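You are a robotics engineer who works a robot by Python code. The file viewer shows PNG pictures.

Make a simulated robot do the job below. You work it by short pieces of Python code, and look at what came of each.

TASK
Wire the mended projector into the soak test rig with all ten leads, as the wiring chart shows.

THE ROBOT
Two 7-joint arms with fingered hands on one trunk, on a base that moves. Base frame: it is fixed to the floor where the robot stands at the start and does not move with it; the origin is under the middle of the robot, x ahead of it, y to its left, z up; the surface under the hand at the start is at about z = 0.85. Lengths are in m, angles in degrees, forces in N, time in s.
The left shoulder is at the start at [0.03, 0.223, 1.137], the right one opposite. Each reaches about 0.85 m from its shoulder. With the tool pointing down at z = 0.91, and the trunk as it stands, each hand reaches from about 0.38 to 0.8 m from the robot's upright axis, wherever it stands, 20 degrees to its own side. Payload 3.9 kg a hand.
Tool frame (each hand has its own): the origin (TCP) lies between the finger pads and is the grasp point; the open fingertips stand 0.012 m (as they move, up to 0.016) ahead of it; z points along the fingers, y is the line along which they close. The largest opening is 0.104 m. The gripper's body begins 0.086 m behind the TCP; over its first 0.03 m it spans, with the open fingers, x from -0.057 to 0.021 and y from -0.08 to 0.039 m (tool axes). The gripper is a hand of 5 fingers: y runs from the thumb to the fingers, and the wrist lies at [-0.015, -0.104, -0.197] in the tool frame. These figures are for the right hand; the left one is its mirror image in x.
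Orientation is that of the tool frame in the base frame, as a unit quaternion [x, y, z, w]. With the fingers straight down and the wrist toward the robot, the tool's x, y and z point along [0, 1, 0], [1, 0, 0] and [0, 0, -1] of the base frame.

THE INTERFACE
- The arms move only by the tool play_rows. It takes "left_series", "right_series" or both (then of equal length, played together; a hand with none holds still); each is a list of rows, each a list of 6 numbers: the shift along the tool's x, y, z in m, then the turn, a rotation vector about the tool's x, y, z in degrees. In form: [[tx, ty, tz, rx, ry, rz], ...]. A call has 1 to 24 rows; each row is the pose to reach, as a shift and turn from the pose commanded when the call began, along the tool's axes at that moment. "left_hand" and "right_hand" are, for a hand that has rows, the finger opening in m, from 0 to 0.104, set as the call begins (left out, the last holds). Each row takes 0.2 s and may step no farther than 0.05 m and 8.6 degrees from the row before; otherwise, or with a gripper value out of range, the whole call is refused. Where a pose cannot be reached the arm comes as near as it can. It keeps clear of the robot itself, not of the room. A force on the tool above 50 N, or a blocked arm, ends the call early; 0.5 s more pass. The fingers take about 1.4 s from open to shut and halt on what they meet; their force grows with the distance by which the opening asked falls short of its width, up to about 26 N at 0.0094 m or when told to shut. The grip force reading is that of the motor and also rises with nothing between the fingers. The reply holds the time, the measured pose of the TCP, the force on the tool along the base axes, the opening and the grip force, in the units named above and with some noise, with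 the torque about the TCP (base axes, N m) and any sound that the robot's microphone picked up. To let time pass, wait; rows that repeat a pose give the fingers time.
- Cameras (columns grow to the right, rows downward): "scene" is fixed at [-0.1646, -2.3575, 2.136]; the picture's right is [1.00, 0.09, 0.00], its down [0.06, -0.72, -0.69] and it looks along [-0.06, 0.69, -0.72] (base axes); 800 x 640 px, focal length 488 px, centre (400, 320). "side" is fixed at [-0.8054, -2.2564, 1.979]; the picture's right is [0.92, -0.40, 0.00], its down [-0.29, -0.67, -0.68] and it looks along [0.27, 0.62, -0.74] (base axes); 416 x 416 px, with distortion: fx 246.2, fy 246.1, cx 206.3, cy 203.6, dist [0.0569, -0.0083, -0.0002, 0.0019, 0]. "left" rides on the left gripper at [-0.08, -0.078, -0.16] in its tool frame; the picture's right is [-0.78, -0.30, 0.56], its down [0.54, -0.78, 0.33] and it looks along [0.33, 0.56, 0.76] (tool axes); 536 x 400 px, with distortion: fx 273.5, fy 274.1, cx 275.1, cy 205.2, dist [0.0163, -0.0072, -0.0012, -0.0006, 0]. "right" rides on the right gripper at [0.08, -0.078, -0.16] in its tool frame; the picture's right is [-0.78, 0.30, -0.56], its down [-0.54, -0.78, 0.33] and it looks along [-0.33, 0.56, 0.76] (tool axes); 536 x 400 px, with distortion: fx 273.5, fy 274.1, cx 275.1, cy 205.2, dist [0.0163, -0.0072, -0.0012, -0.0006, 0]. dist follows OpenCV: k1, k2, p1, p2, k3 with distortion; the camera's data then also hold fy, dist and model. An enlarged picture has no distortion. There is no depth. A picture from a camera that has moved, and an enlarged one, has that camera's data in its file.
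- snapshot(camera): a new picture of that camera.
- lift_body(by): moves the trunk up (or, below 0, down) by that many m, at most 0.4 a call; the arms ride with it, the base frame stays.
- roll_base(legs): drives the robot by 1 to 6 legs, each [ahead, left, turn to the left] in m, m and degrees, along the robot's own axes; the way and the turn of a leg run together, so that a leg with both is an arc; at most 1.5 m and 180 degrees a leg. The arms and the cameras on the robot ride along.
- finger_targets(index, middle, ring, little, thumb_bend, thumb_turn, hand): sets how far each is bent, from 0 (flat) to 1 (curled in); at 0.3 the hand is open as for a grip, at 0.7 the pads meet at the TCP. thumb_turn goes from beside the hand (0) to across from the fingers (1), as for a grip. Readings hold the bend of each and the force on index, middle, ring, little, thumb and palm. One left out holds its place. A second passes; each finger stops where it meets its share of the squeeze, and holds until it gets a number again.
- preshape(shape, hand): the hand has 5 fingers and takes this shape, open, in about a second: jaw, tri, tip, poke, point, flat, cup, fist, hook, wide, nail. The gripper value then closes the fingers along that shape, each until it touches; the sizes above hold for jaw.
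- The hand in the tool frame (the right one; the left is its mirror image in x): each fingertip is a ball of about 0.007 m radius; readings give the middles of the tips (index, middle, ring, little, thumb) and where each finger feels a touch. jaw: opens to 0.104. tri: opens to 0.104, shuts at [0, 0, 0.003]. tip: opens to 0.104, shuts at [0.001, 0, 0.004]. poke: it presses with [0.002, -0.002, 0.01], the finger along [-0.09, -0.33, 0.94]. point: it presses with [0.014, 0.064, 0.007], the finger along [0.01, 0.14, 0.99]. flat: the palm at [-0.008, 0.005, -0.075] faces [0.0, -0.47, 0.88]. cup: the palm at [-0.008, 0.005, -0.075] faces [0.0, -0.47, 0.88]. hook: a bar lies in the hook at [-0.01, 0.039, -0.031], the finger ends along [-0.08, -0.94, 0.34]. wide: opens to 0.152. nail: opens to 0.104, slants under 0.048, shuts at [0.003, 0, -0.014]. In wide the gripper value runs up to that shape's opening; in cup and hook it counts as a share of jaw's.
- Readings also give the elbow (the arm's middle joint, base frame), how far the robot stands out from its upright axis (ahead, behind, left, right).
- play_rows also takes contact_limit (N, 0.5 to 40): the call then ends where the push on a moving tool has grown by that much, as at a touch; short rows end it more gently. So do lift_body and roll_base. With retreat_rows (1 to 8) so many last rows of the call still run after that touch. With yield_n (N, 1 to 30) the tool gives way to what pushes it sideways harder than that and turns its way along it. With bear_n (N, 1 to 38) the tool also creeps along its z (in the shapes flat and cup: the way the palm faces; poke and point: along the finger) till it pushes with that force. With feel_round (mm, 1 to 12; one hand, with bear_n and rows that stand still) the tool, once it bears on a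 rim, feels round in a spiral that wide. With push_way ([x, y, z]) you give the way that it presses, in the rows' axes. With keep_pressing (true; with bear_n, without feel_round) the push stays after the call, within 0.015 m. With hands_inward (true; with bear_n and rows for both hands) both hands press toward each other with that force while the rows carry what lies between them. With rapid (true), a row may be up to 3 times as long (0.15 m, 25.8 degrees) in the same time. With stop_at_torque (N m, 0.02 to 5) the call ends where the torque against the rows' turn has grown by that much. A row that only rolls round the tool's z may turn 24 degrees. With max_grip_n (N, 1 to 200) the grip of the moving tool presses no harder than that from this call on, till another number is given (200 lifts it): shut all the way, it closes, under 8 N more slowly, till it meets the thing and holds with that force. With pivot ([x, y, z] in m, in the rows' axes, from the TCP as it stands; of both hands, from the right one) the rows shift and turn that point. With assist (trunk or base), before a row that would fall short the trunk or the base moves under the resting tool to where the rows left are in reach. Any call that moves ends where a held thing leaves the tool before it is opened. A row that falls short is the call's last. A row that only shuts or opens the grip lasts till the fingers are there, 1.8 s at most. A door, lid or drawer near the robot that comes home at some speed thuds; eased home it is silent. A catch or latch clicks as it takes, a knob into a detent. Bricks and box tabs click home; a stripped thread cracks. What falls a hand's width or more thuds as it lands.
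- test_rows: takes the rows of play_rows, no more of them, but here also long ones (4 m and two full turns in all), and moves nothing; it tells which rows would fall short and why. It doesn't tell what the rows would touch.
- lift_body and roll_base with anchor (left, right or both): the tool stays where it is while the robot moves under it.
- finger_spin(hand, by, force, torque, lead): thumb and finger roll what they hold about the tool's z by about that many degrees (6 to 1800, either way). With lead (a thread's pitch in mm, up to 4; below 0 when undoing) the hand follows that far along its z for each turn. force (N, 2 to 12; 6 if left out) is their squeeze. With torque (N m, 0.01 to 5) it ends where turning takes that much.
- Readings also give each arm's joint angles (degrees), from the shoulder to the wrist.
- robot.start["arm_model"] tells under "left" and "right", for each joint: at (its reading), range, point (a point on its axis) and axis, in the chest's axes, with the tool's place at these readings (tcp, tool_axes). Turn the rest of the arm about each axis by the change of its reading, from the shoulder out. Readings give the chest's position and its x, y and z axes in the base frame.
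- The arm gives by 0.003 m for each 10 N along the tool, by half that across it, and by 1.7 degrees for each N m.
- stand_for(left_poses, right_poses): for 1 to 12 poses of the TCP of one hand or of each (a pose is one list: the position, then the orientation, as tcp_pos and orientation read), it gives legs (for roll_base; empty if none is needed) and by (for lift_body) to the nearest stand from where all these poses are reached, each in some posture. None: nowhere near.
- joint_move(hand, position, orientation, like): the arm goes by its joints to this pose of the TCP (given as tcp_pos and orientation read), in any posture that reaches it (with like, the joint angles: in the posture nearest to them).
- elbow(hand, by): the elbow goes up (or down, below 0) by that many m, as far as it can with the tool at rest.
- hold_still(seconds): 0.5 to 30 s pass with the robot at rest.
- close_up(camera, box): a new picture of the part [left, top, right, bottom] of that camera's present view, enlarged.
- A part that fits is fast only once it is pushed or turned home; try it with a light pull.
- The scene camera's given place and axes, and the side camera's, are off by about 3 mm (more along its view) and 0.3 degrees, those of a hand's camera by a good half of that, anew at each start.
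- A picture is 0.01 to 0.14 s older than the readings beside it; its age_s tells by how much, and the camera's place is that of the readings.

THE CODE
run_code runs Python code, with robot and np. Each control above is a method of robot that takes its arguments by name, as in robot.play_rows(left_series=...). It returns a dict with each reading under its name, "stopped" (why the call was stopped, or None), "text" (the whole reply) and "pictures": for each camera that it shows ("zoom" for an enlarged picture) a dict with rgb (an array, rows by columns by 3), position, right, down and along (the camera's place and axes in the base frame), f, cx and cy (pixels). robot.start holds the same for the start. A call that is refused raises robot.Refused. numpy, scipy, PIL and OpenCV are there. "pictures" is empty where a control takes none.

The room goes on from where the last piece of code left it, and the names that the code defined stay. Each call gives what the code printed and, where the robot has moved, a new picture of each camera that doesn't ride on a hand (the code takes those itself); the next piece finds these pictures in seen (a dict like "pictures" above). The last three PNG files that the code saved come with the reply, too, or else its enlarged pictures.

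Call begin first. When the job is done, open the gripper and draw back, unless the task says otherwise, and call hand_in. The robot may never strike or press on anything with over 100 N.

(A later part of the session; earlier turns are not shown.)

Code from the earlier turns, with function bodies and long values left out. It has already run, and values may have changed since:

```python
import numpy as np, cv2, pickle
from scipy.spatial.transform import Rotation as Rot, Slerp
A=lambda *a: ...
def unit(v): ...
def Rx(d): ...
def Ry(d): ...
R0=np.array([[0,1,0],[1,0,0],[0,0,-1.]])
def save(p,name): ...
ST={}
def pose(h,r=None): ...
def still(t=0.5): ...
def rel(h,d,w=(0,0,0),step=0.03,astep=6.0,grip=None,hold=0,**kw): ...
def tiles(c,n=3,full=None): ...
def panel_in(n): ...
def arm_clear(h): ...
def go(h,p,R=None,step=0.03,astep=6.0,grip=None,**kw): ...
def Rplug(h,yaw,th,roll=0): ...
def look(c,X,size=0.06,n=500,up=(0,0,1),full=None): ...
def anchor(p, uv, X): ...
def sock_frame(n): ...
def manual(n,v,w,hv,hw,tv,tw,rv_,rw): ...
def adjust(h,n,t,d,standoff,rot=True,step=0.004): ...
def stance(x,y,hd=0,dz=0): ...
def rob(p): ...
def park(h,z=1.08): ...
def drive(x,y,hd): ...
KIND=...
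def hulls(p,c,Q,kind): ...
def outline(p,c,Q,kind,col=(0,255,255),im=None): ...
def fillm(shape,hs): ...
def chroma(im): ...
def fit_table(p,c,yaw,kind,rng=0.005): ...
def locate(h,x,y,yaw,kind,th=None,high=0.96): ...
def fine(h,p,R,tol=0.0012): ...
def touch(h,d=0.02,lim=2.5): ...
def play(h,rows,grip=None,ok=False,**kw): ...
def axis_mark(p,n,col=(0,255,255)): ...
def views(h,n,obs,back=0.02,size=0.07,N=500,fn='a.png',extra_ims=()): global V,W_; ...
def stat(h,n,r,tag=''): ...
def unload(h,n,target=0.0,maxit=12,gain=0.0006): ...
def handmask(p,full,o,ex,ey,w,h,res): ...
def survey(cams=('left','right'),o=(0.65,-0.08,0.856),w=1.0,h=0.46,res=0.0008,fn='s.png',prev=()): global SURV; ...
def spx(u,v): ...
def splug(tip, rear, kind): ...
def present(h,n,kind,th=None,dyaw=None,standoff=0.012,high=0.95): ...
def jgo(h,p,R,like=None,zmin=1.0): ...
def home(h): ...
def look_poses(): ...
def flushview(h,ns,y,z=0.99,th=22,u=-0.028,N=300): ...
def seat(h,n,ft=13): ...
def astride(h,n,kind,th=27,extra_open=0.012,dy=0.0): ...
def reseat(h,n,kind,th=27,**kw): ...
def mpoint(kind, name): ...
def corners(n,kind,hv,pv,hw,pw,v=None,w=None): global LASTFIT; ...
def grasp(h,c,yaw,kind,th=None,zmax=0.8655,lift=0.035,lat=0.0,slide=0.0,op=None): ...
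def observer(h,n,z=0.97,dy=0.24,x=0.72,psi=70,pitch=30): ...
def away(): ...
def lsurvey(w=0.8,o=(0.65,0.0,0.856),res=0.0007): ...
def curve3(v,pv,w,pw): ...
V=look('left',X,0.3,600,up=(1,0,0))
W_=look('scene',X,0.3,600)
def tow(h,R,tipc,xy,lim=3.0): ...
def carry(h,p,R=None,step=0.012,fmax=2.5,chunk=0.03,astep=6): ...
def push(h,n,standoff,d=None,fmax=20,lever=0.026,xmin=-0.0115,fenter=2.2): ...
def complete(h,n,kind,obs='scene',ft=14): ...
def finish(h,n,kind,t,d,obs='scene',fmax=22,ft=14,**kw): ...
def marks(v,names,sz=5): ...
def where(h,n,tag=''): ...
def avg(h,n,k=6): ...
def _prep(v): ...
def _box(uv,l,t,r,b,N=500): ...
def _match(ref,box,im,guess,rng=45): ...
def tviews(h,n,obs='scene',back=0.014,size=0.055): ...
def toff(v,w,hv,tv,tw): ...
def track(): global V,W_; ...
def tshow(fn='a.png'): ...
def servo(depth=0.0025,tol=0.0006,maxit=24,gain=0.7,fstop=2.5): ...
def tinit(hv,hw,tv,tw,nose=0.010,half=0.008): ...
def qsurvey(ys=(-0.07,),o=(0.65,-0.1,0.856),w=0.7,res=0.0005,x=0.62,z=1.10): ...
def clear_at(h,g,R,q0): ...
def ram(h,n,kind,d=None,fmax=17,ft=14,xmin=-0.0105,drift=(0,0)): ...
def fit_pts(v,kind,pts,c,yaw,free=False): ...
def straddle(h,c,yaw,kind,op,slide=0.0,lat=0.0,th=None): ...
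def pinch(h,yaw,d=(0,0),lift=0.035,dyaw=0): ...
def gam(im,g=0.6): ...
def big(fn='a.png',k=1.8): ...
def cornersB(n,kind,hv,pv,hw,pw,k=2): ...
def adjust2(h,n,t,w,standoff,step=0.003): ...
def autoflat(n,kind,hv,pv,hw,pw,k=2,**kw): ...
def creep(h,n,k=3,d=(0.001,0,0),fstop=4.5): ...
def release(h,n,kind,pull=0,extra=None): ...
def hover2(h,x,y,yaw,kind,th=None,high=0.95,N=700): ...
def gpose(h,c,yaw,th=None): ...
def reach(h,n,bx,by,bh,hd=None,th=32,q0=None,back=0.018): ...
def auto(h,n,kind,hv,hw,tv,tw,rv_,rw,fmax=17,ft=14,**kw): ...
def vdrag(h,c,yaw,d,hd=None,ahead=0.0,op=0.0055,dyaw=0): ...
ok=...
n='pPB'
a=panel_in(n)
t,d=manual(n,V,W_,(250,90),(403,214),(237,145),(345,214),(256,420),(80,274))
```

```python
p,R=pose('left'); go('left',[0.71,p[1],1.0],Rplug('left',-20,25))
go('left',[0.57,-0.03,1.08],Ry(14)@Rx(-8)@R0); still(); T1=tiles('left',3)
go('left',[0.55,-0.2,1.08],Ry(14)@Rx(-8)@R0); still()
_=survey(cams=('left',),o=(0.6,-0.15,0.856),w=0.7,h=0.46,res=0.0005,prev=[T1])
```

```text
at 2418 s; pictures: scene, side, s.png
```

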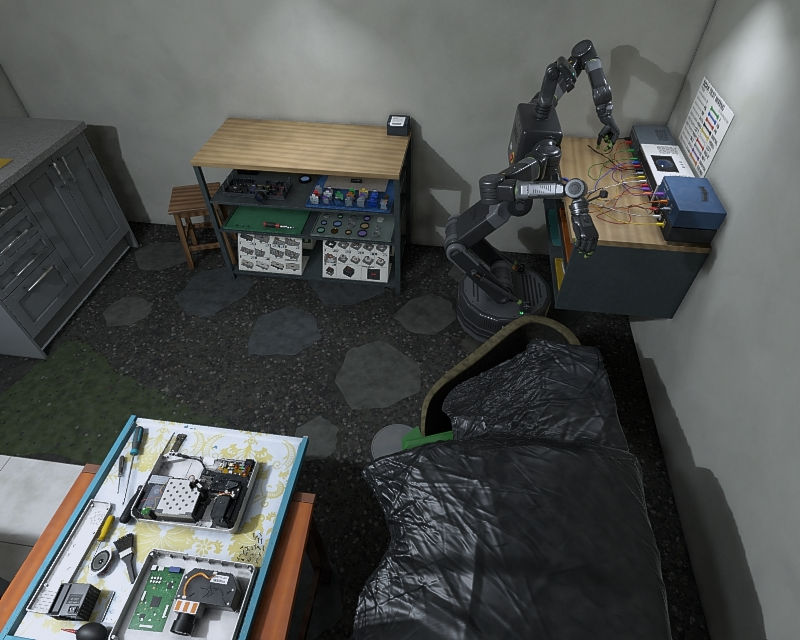

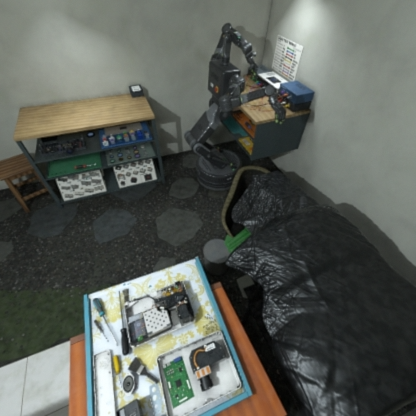

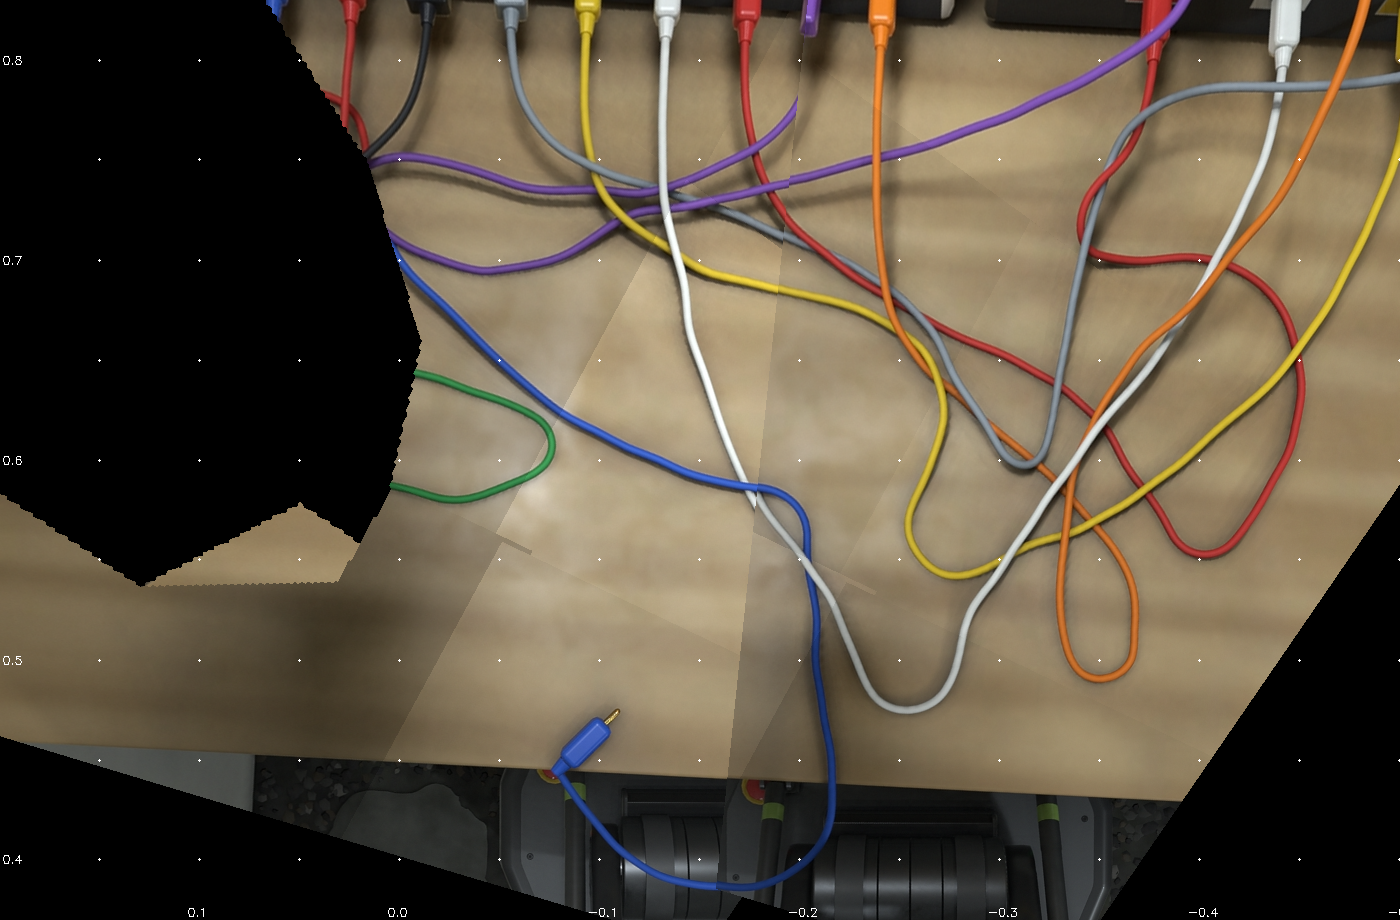

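```python
import inspect
print(pose('left'))
```

```text
(array([ 0.5507, -0.2001,  1.082 ]), array([[-0.0373,  0.9692, -0.2435],
       [ 0.9896,  0.0019, -0.1438],
       [-0.1389, -0.2463, -0.9592]]))
at 2418 s; pictures: none, as the robot has not moved
```

```python
r=survey(cams=('left',))
print(splug((618,710),(556,771),'rca'))
print(ST.get('base'), [k for k in ST.keys()])
```

```text
(0.2864986652325404, -0.049287167941270596, -45.46580908276499)
None ['stopped', 'clock', 'left_tcp_pos', 'left_orientation', 'left_force', 'left_mean force', 'left_torque', 'left_finger_gap', 'left_gripper_force', 'left_shape', 'left_bend', 'left_finger forces', 'left_fingertips', 'left_joint angles', 'left_elbow', 'right_tcp_pos', 'right_orientation', 'right_force', 'right_mean force', 'right_torque', 'right_finger_gap', 'right_gripper_force', 'right_shape', 'right_bend', 'right_finger forces', 'right_fingertips', 'right_joint angles', 'right_elbow', 'trunk travel left (down, up)', 'robot x, y, heading', 'stands out', 'chest position', 'chest axes', "left joints allow a turn about the tool's z of", 'the left forearm leant on something, up to 14 N', 'stops so far', 'stopped in row 7 (left hand)', "right joints allow a turn about the tool's z of", 'the left forearm leant on something, up to 12 N', 'the left forearm leant on something, up to 9 N', 'the left forearm leant on something, up to 4 N', 'right_touch', 'stopped in row 6 (right hand)', 'heard', 'left hand out of reach, approached as far as the arm can', 'left_touch', 'stopped in row 10 (left hand)', 'stopped in row 11 (left hand)', 'stopped in row 12 (left hand)', 'stopped in row 9 (left hand)', 'stopped in row 8 (left hand)', 'stopped in row 15 (left hand)', 'stopped in row 5 (left hand)', 'right hand out of reach, approached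 as far as the arm can', 'stopped in row 11 (right hand)', 'stopped in row 4 (right hand)', 'stopped in row 5 (right hand)', 'stopped in row 10 (right hand)', 'stopped in row 4 (left hand)', 'stopped in row 2 (left hand)', 'stopped in row 3 (left hand)', 'stopped in row 6 (left hand)']
at 2418 s; pictures: s.png
```

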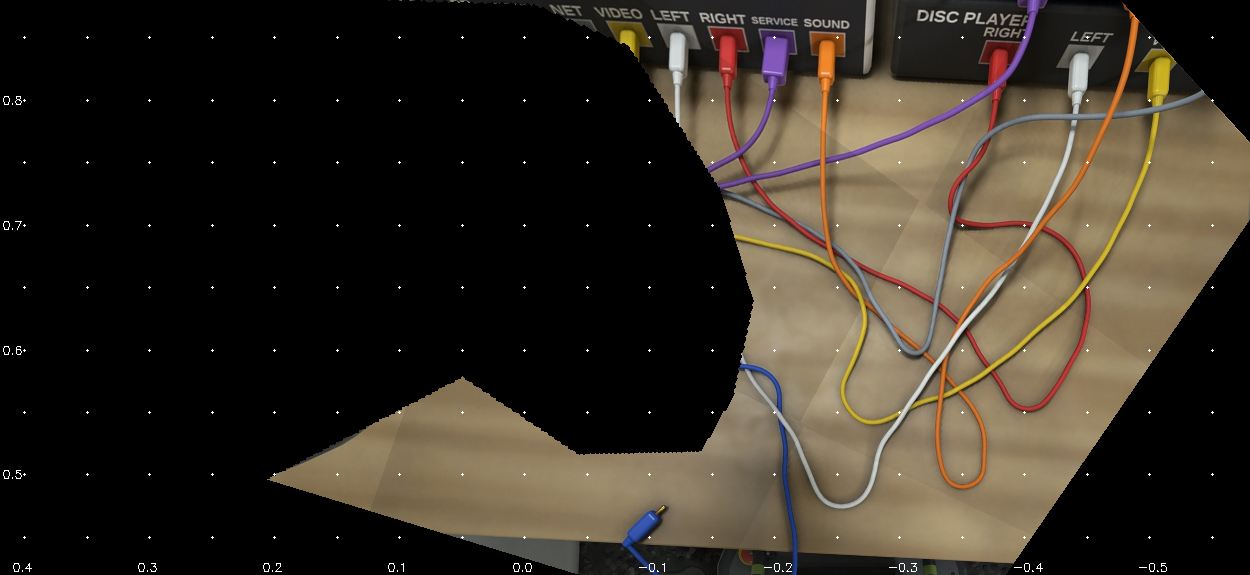

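```python
P0=splug((666,507),(626,543),'rca'); print(P0)
go('left',[0.64,-0.1,1.03],Rplug('left',-45,20))
drive(0.025,-0.25,0)
print(pose('left')[0], ST['robot x, y, heading'], ST['left_force'])
```

```text
(0.4589310352683776, -0.09645670585375284, -48.01278750418339)
base [0.0299, -0.2464, 0.2] 
[ 0.4304 -0.0928  1.0302] [0.0299, -0.2464, 0.2] [0.1, -0.5, 0.1]
at 2426 s; pictures: scene, side
```

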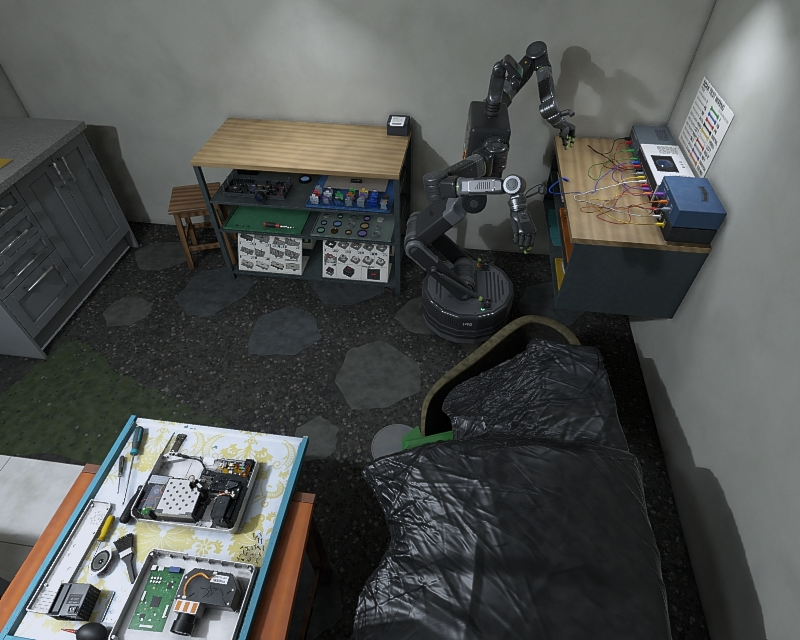

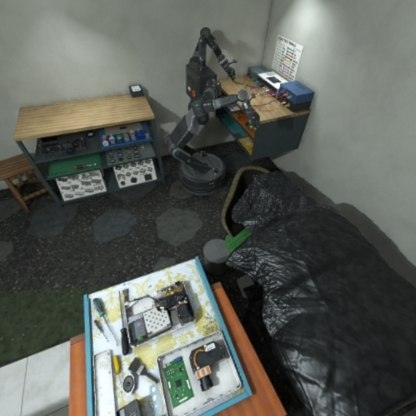

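```python
c,yaw,sc,im=locate('left',P0[0],P0[1],P0[2],'rca')
print(c,yaw,sc)
save(im,'a.png') if not isinstance(im,type(None)) else None
print(pose('left')[0], ST['left_force'], ST['left_joint angles'])
```

```text
located [ 0.4558 -0.0948  0.856 ] yaw -43.6 score 0.85
[ 0.4558 -0.0948  0.856 ] -43.642885173727095 0.847885308347065
[ 0.4412 -0.1017  0.8995] [0.1, -0.4, 1.0] [104.3, 42.4, -128.4, 138.1, -154.2, 81.6, -15.4]
at 2428 s; pictures: scene, side, a.png
```

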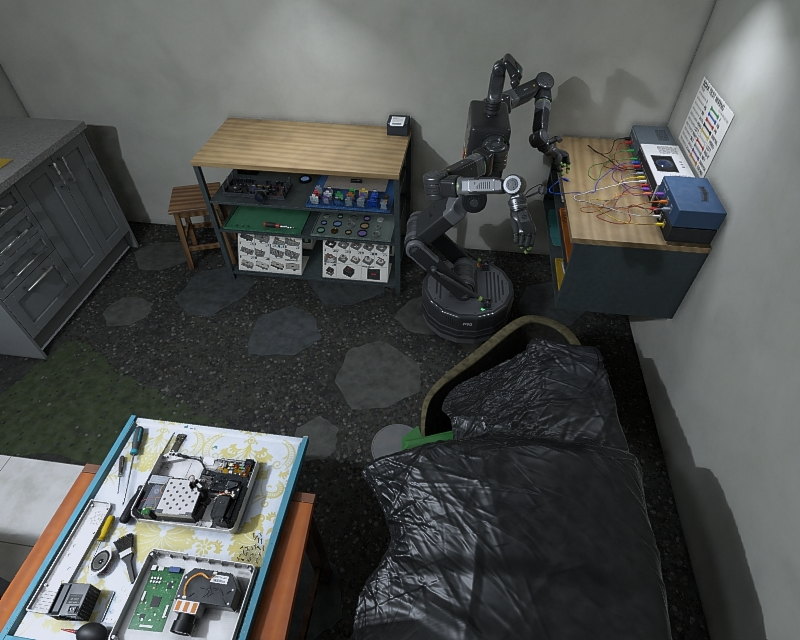

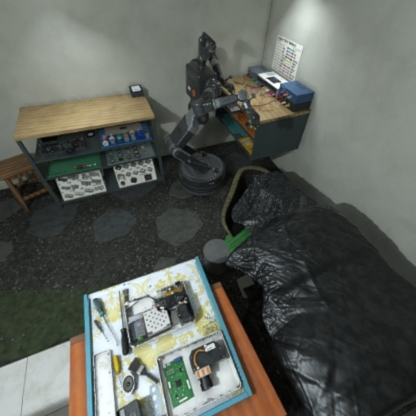

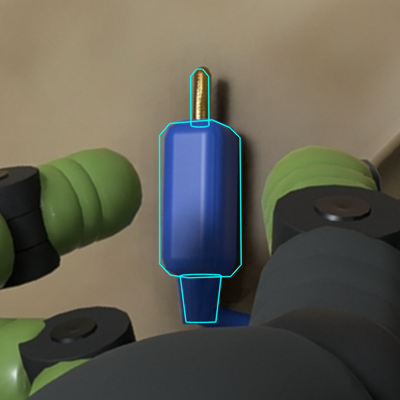

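```python
res=grasp('left',c,yaw,'rca',lift=0.012)
print(res if not isinstance(res,np.ndarray) else res.shape)
print(pose('left')[0], ST['left_force'], ST['left_finger_gap'], ST['left_finger forces'])
```

```text
touch z 0.8626 err mm [-0.3  0. ] dyaw -0.7 score 0.85 ff [0.3, 0.0, 0.0, 0.0, 0.0, 0.0]
held gap 0.0011 ff [26.5, 0.0, 0.1, 0.1, 26.5, 0.0] None
[array([[[159, 141, 110],
        [159, 141, 110],
        [159, 141, 110],
        ...,
        [149, 132, 105],
        [148, 132, 105],
        [149, 132, 105]],

       [[158, 141, 109],
        [157, 140, 109],
        [157, 140, 109],
        ...,
        [149, 131, 105],
        [148, 131, 105],
        [149, 132, 105]],

       [[158, 141, 109],
        [158, 140, 109],
        [157, 140, 109],
        ...,
        [149, 130, 105],
        [148, 130, 104],
        [150, 132, 106]],

       ...,

       [[ 55,  71,  37],
        [ 58,  75,  39],
        [ 61,  79,  40],
        ...,
        [ 17,  18,  17],
        [ 17,  17,  17],
        [ 17,  17,  18]],

       [[ 55,  71,  36],
        [ 57,  74,  39],
        [ 60,  76,  39],
        ...,
        [ 17,  18,  17],
        [ 17,  17,  17],
        [ 17,  17,  17]],

       [[ 54,  70,  35],
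        [ 57,  73,  38],
        [ 59,  75,  38],
        ...,
        [ 18,  19,  18],
        [ 17,  18,  17],
        [ 16,  16,  16]]], shape=(400, 400, 3), dtype=uint8), array([[[174, 157, 122],
        [174, 157, 122],
        [174, 158, 123],
        ...,
        [159, 141, 113],
        [159, 141, 113],
        [157, 140, 112]],

       [[173, 158, 123],
        [173, 157, 122],
        [175, 159, 124],
        ...,
        [158, 140, 113],
        [158, 140, 112],
        [157, 140, 112]],

       [[173, 157, 123],
        [173, 157, 123],
        [174, 158, 123],
        ...,
        [158, 141, 112],
        [157, 141, 113],
        [157, 140, 113]],

       ...,

       [[  8,  10,   5],
        [  7,  10,   5],
        [  8,  10,   5],
        ...,
        [ 12,  11,  11],
        [ 12,  11,  10],
        [ 12,  12,  10]],

       [[  7,  10,   5],
        [  8,  10,   5],
        [  9,  10,   5],
        ...,
        [ 12,  12,  11],
        [ 12,  12,  10],
        [ 12,  12,   9]],

       [[  7,  10,   5],
        [  8,  11,   6],
        [  9,  11,   6],
        ...,
        [ 13,  13,  12],
        [ 13,  12,  10],
        [ 13,  13,  10]]], shape=(400, 400, 3), dtype=uint8)]
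[ 0.4524 -0.0901  0.8748] [-0.3, -0.4, -0.2] 0.0011 [26.5, 0.0, 0.1, 0.1, 26.5, 0.0]
at 2438 s; pictures: scene, side, b.png
```

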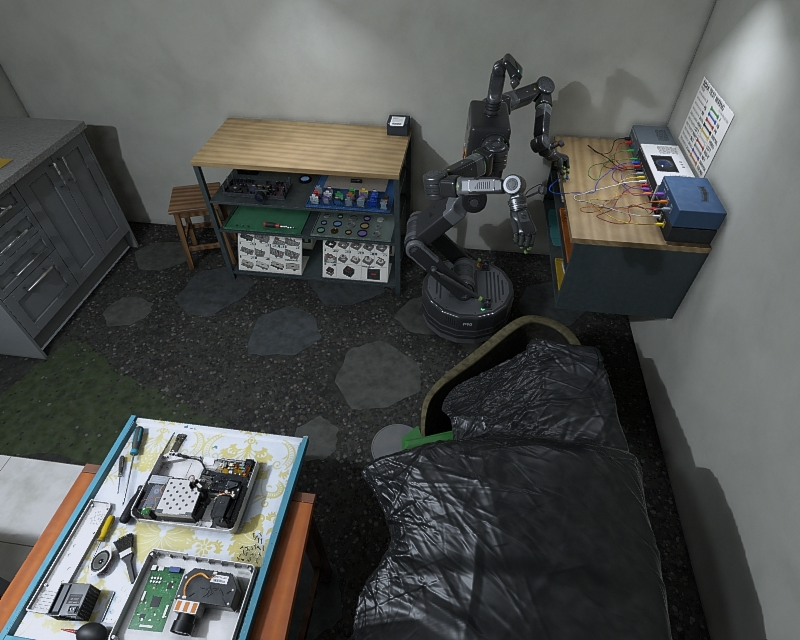

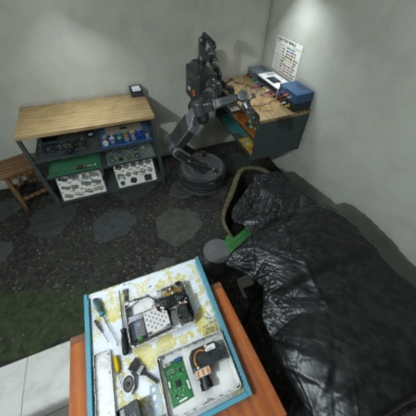

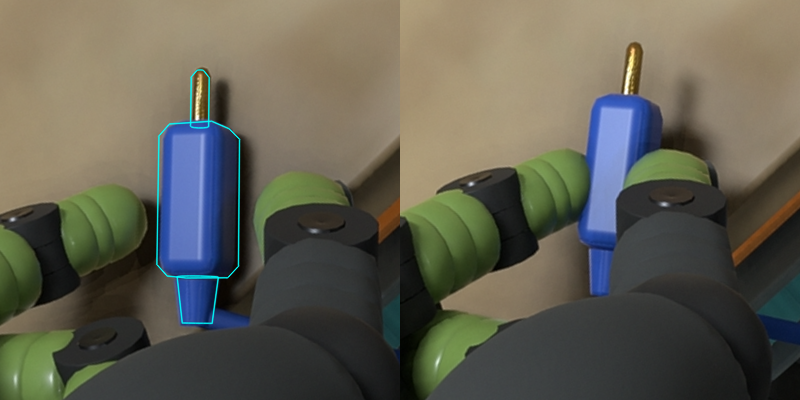

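```python
p,R=pose('left')
z1=robot.close_up(camera='scene',box=[520,130,680,258])['pictures']['zoom']['rgb']
l=robot.snapshot(camera='left')['pictures']['left']['rgb']
from PIL import Image
Image.fromarray(z1).save('a.png'); Image.fromarray(l).resize((1072,800)).save('b.png')
i1=look('scene',p,0.05,500)
print(type(i1), ST['left_fingertips'], ST['left_bend'])
```

```text
<class 'dict'> [[-0.0008, 0.006, 0.0037], [0.0076, -0.002, -0.0579], [0.0245, -0.0041, -0.0645], [0.0372, -0.006, -0.0696], [0.0011, -0.0122, 0.0034]] [0.68, 1.0, 1.0, 1.0, 0.68, 1.0]
at 2438 s; pictures: a.png, b.png
```

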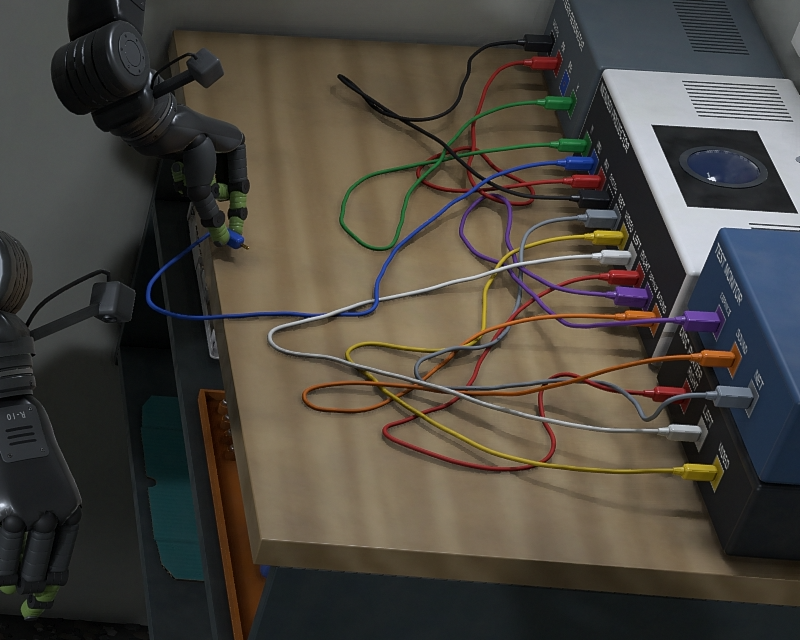

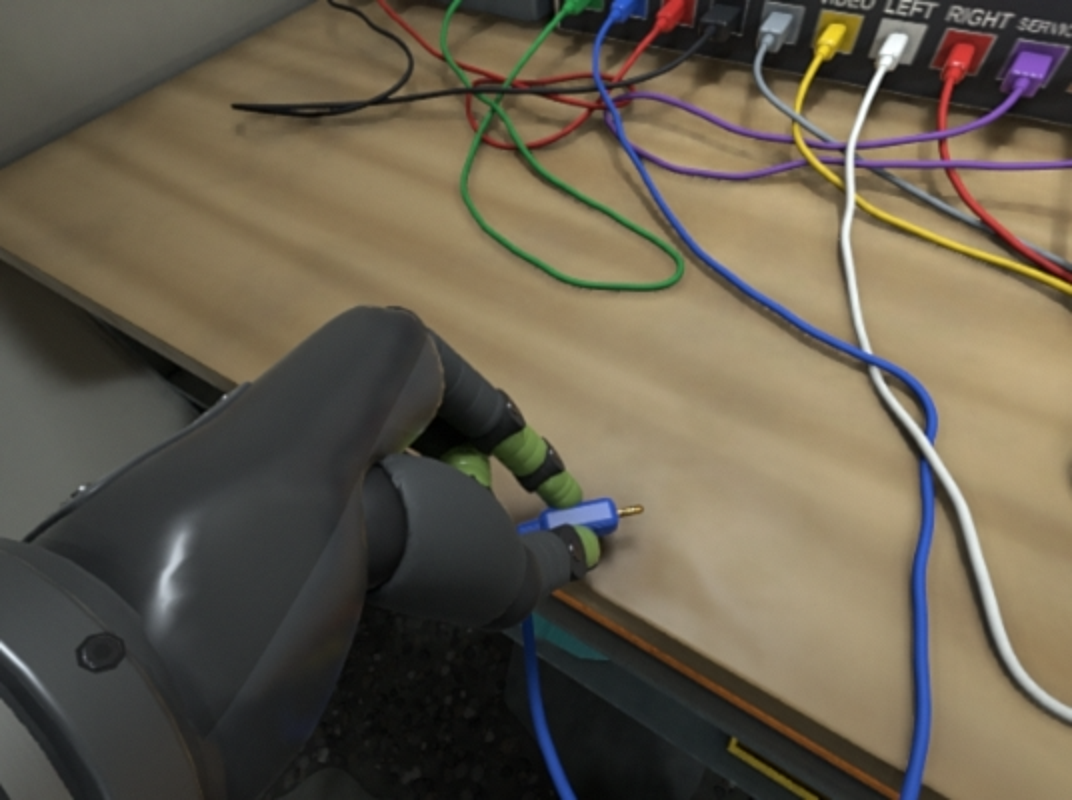

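```python
p,R=pose('left')
print(np.round(R,3)); print(np.round(Rplug('left',-43.6,27),3)); print(KIND['rca'])
ok=carry('left',[0.50,-0.06,0.875],R,step=0.008)
print(ST['left_finger_gap'],ST['left_finger forces'])
ok=carry('left',[0.56,0.0,0.875],Rot.from_euler('z',35,degrees=True).as_matrix()@R,step=0.008)
print(ST['left_finger_gap'],ST['left_finger forces'])
z1=robot.close_up(camera='scene',box=[520,130,680,258])['pictures']['zoom']['rgb']
l=robot.snapshot(camera='left')['pictures']['left']['rgb']
Image.fromarray(z1).save('a.png'); Image.fromarray(l).resize((1072,800)).save('b.png')
```

```text
[[-0.612  0.692  0.382]
 [ 0.588  0.721 -0.365]
 [-0.528  0.001 -0.849]]
[[-0.645  0.69   0.329]
 [ 0.614  0.724 -0.313]
 [-0.454  0.    -0.891]]
(0.0265, 0.012, 0.012, 0.01, 0.0032, 0.0032)
at [ 0.501 -0.061  0.875] f [0.1, 0.2, -0.4] ff 27.5
0.0012 [27.5, 0.0, 0.0, 0.0, 27.5, 0.0]
at [ 0.559 -0.002  0.875] f [0.2, -0.6, 0.2] ff 26.9
0.0021 [26.9, 0.1, 0.0, 0.1, 27.0, 0.1]
at 2444 s; pictures: scene, side, a.png, b.png
```

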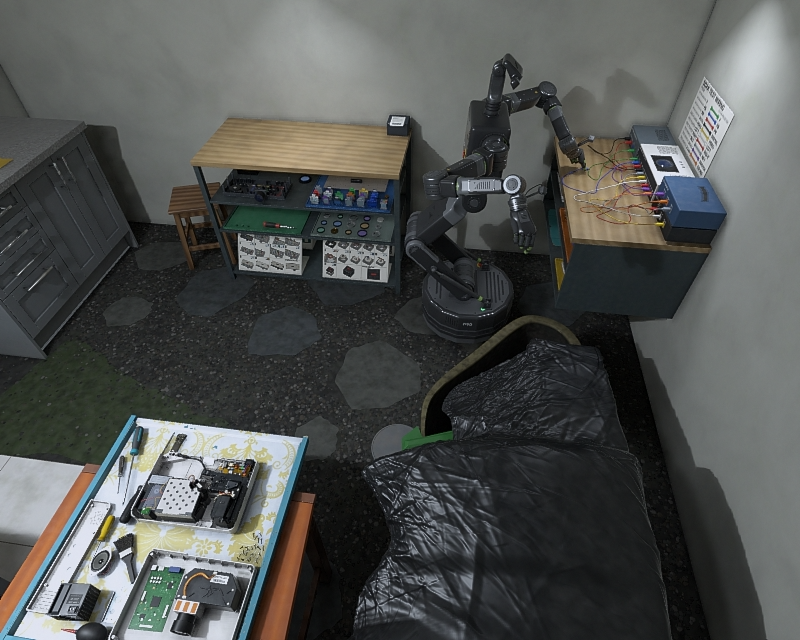

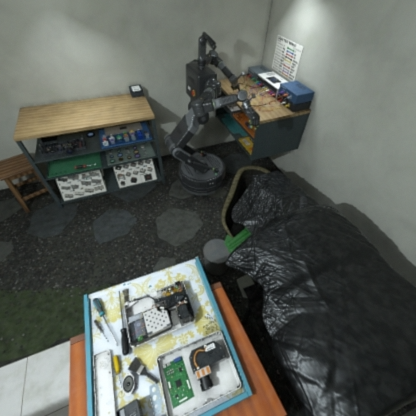

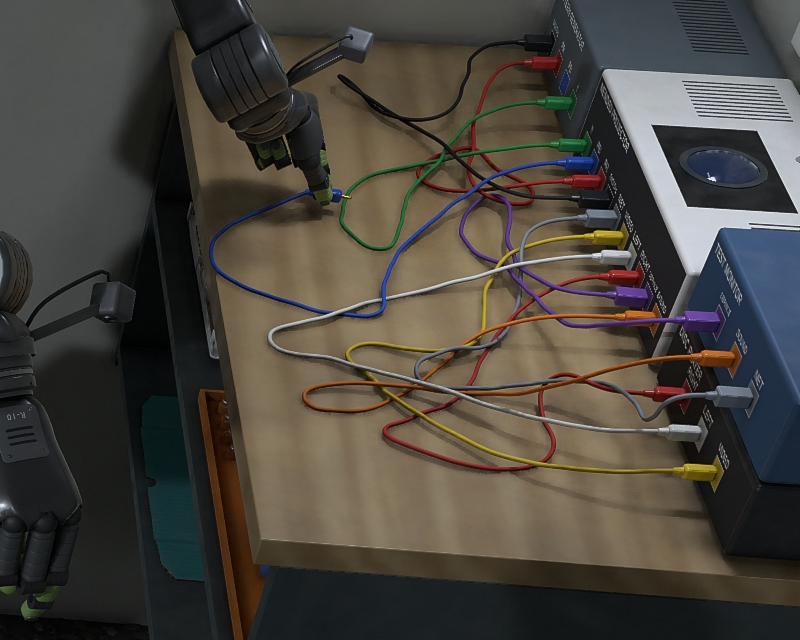

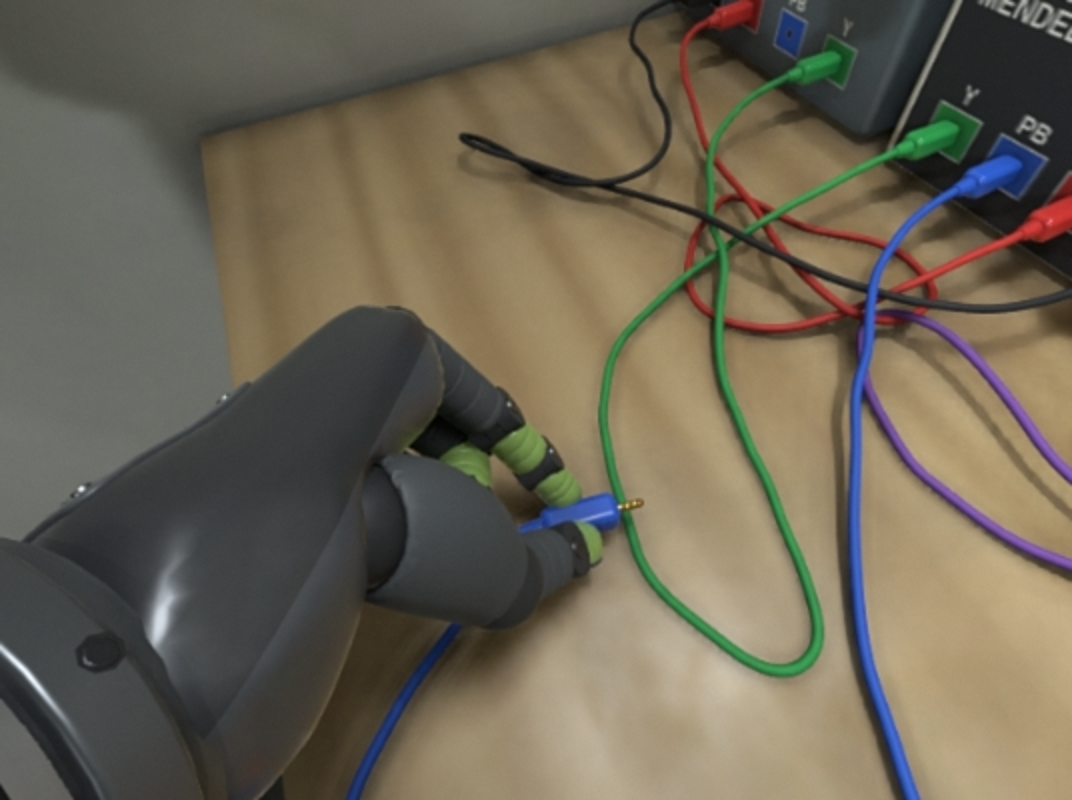

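```python
p,R=pose('left')
ok=carry('left',[0.54,0.055,0.872],R,step=0.008)
r=go('left',[0.54,0.055,0.8635],R,step=0.003,contact_limit=2.0)
print(r['stopped'],pose('left')[0],ST['left_force'])
r=rel('left',[0,0,0.0],step=0.003,hold=3,grip=0.03,ok=True)
print(ST['left_finger_gap'],ST['left_finger forces'])
r=rel('left',[0,0,0.035],step=0.008)
l=robot.snapshot(camera='left')['pictures']['left']['rgb']
Image.fromarray(l).resize((1072,800)).save('b.png')
```

```text
at [0.541 0.054 0.873] f [0.7, -0.3, 0.1] ff 25.5
None [0.538  0.0559 0.8627] [0.8, -0.1, -1.1]
0.0325 [0.0, 0.1, 0.0, 0.0, 0.0, 0.1]
at 2452 s; pictures: scene, side, b.png
```

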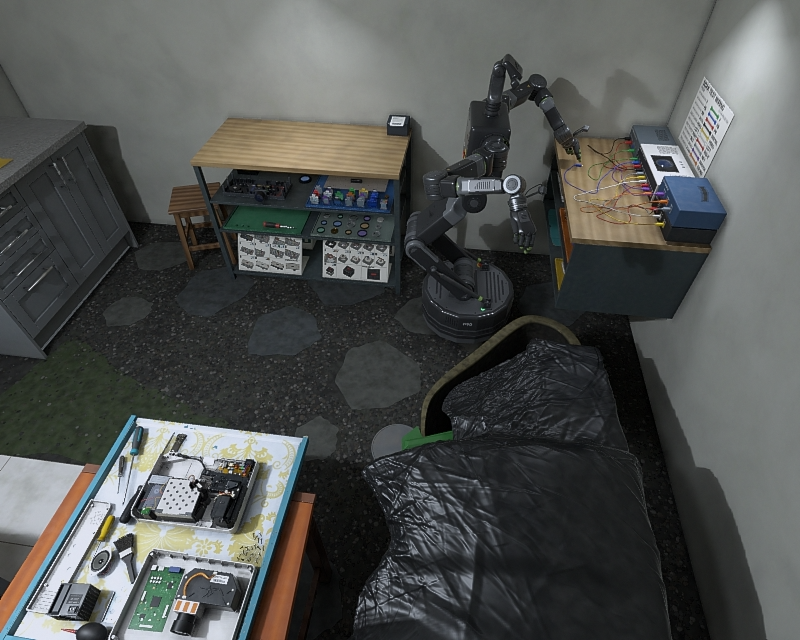

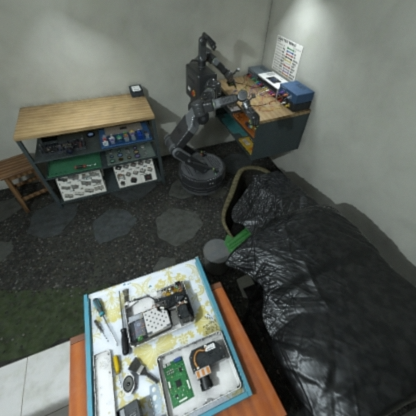

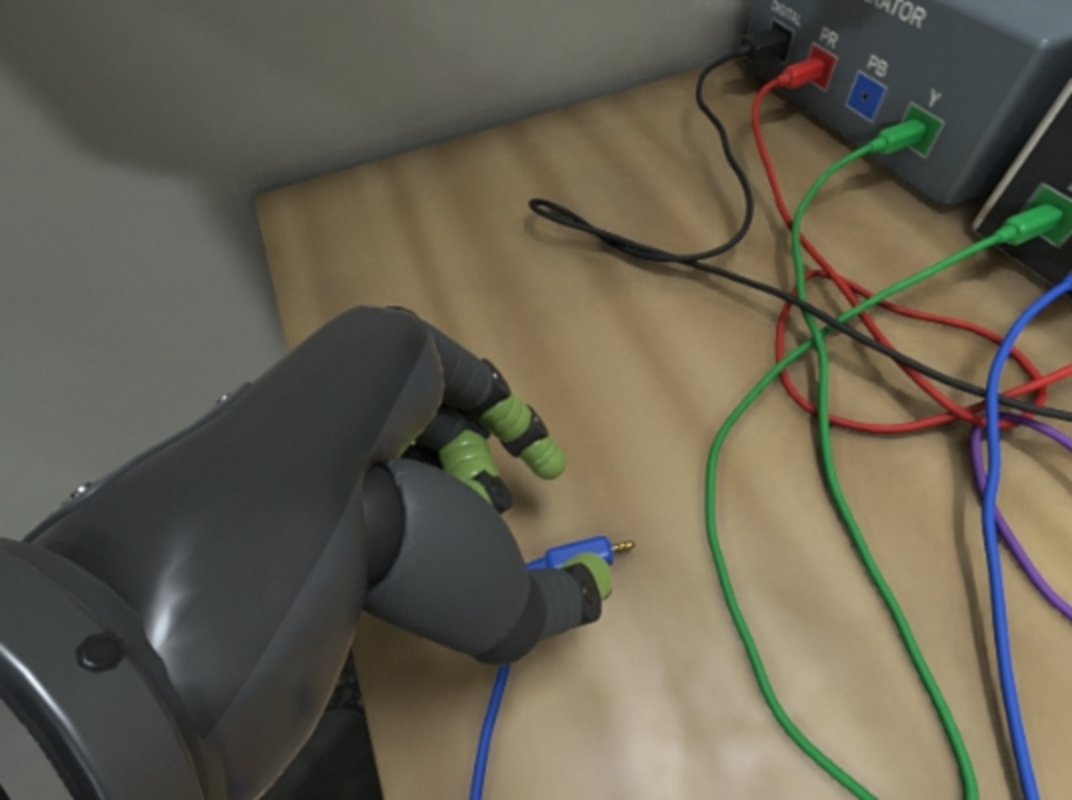

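```python
c,yaw,sc,im=locate('left',0.545,0.055,-5,'rca',high=0.92)
print(c,yaw,sc)
save(im,'a.png')
if sc>0.7:
    res=grasp('left',c,yaw,'rca',lift=0.012)
    print(pose('left')[0], ST['left_force'], ST['left_finger_gap'], ST['left_finger forces'])
```

```text
located [0.5428 0.0528 0.856 ] yaw -12.2 score 0.81
[0.5428 0.0528 0.856 ] -12.17608038183435 0.8080582584275424
touch z 0.8628 err mm [ 1.5 -0.9] dyaw -0.6 score 0.80 ff [0.0, 0.0, 0.0, 0.0, 0.1, 0.1]
held gap 0.008 ff [24.4, 0.0, 0.1, 0.0, 24.4, 0.0] None
[0.5368 0.0541 0.8735] [0.3, 0.2, 0.2] 0.008 [24.4, 0.0, 0.1, 0.0, 24.4, 0.0]
at 2463 s; pictures: scene, side, a.png, b.png
```

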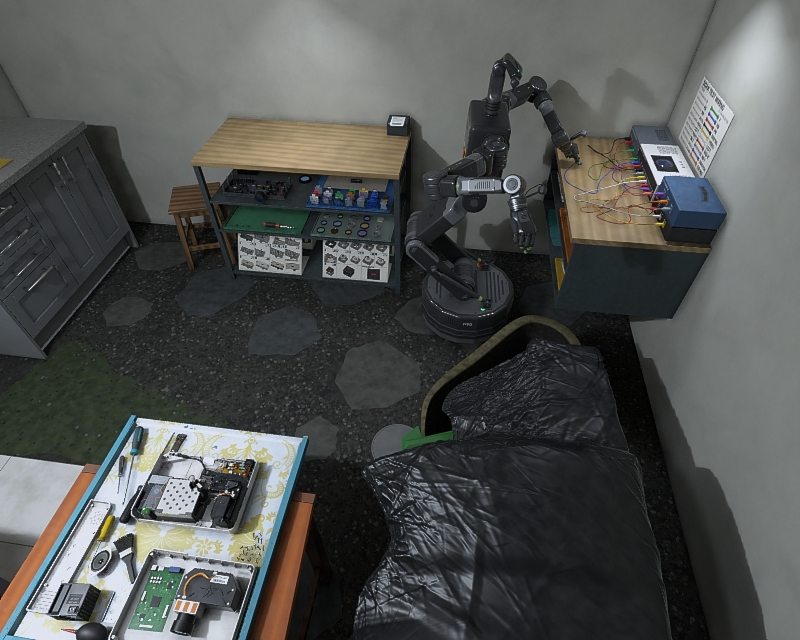

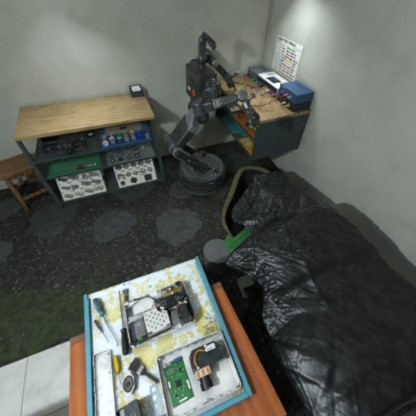

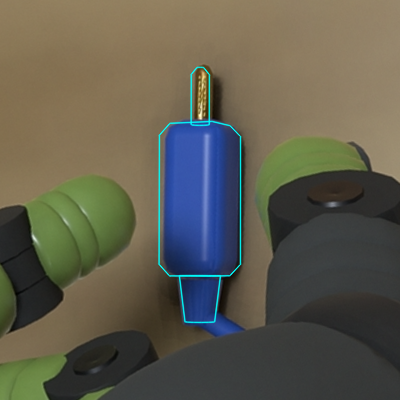

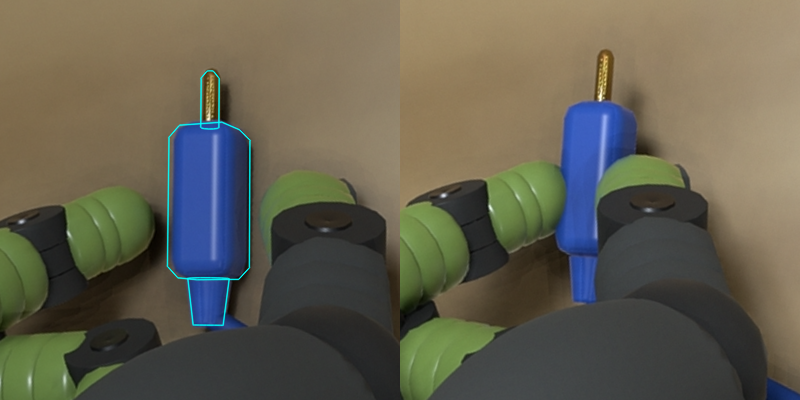

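```python
for i in range(2):
    r=still(); print(r['left_finger_gap'],r['left_finger forces'],r['left_gripper_force'],r['left_fingertips'][0],r['left_fingertips'][4])
p,R=pose('left')
ok=carry('left',[0.53,0.08,0.93],R,step=0.01)
print(ST['left_finger_gap'],ST['left_finger forces'])
l=robot.snapshot(camera='left')['pictures']['left']['rgb']
Image.fromarray(l).resize((1072,800)).save('b.png')
```

```text
0.008 [24.4, 0.1, 0.1, 0.1, 24.4, 0.1] 25.9 [-0.0009, 0.0113, 0.0036] [-0.0003, -0.0086, 0.0013]
0.008 [24.4, 0.0, 0.0, 0.0, 24.5, 0.0] 26.3 [-0.0009, 0.0113, 0.0036] [-0.0003, -0.0086, 0.0013]
  !! off by 0.0032 m 0.1 deg
  !! off by 0.0030 m 0.3 deg
at [0.532 0.082 0.93 ] f [0.3, -0.8, 0.0] ff 24.4
0.008 [24.4, 0.0, 0.1, 0.0, 24.3, 0.0]
at 2467 s; pictures: scene, side, b.png
```

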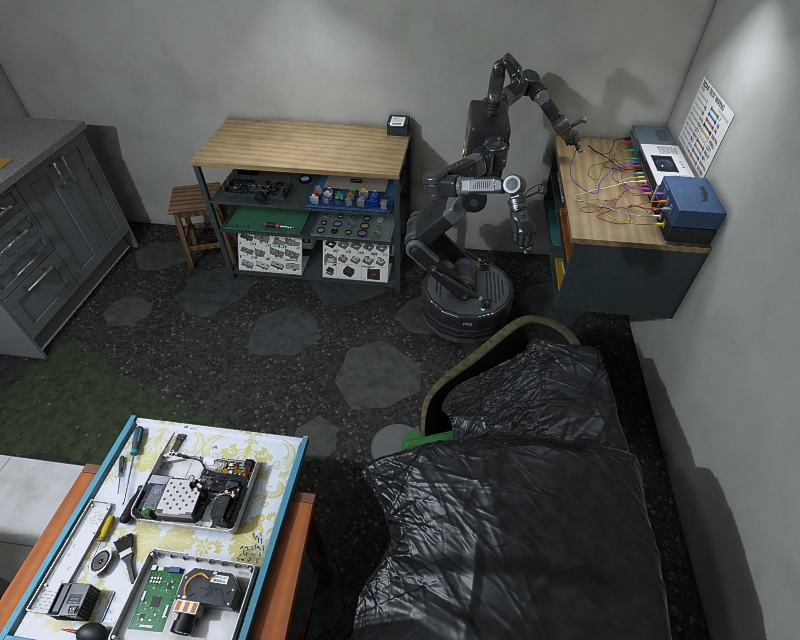

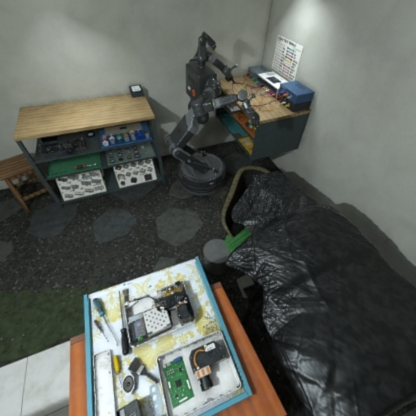

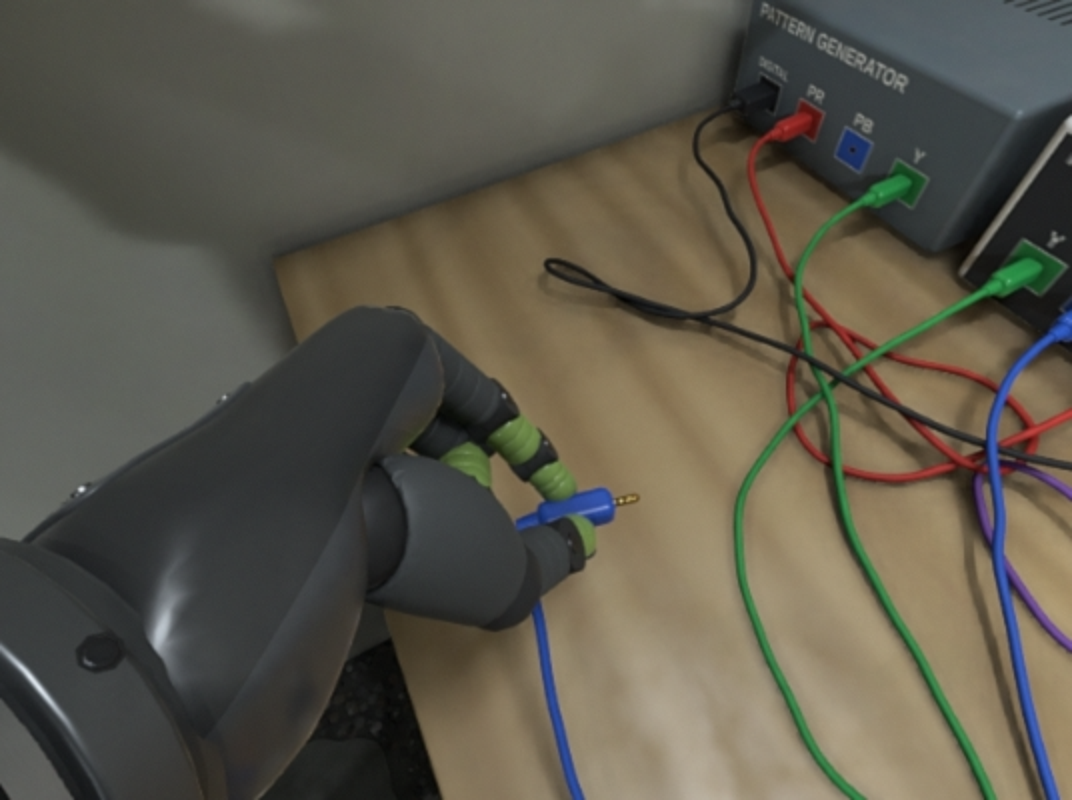

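```python
drive(0.14,-0.25,0); print(pose('left')[0],ST['left_force'],ST['left_finger_gap'])
if np.linalg.norm(ST['left_force'])<2.5:
    drive(0.24,-0.25,0); print(pose('left')[0],ST['left_force'],ST['left_finger_gap'])
z1=robot.close_up(camera='scene',box=[540,120,700,248])['pictures']['zoom']['rgb']
Image.fromarray(z1).save('a.png')
```

```text
base [0.1361, -0.2482, 0.1] 
[0.6414 0.0771 0.9297] [-0.1, 0.0, -0.3] 0.0079
base [0.2398, -0.2547, 0.0] 
[0.7467 0.0745 0.93  ] [-0.7, 0.6, -0.5] 0.0076
at 2472 s; pictures: scene, side, a.png
```

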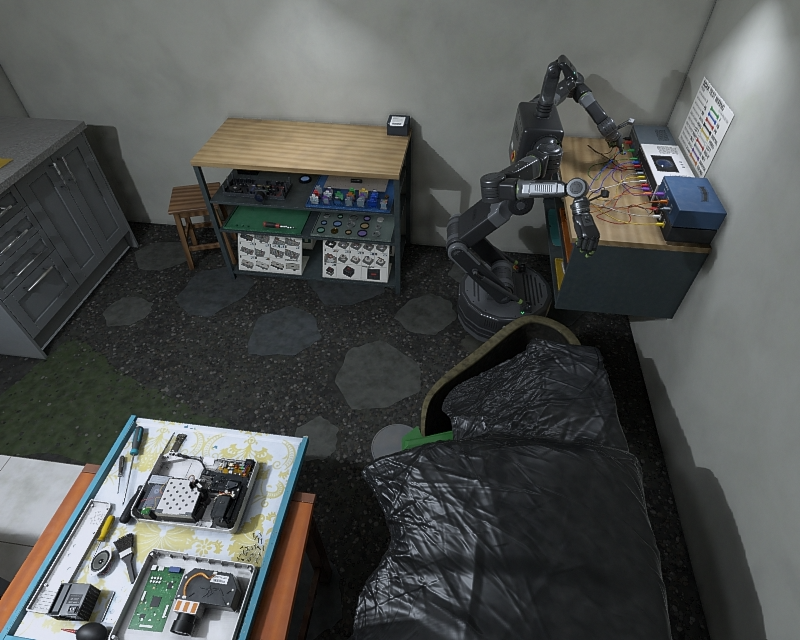

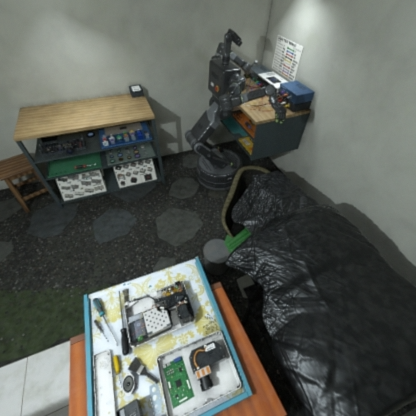

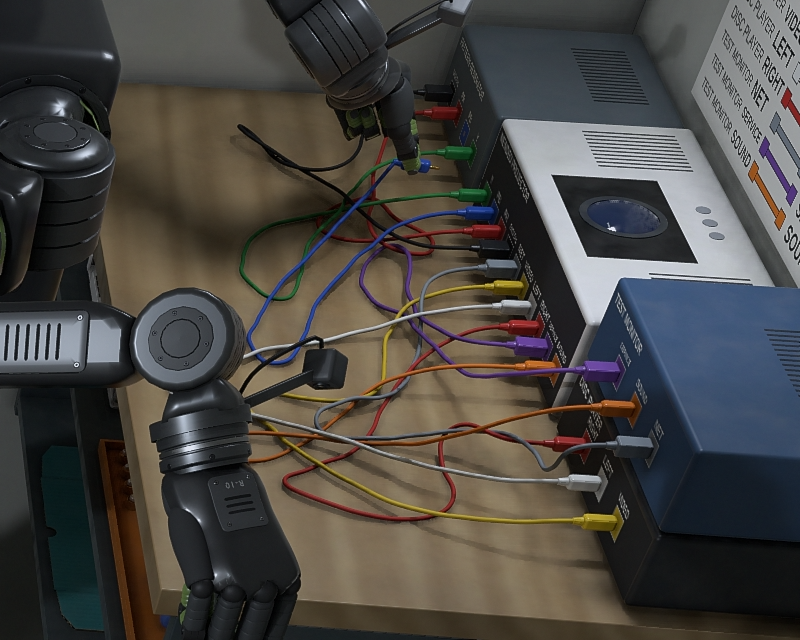

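```python
n='gPB'; a=panel_in(n); F=sock_frame(n)
p,R=pose('left')
ok=carry('left',[0.75,0.227,0.94],Rot.from_euler('z',12,degrees=True).as_matrix()@R,step=0.01)
print(ok,ST['left_finger_gap'],ST['left_finger forces'])
if ok:
    present('left',n,'rca',dyaw=2,high=0.925,standoff=0.010); views('left',n,'scene',0.025,0.08)
    print(pose('left')[0],ST['left_force'],ST['left_finger_gap'],ST['left_finger forces'])
```

```text
!! off by 0.0034 m 0.4 deg
at [0.751 0.227 0.941] f [0.1, 0.7, -0.3] ff 23.5
True 0.0082 [23.5, 0.1, 0.1, 0.0, 23.8, 0.1]
presented [97.2, 61.1, -116.6, 91.6, -139.2, 69.9, -31.6] 24.2 0.0081
[0.8076 0.2289 0.8906] [-0.1, 0.4, 0.7] 0.0081 [24.2, 0.0, 0.0, 0.1, 24.4, 0.1]
at 2484 s; pictures: scene, side, a.png
```

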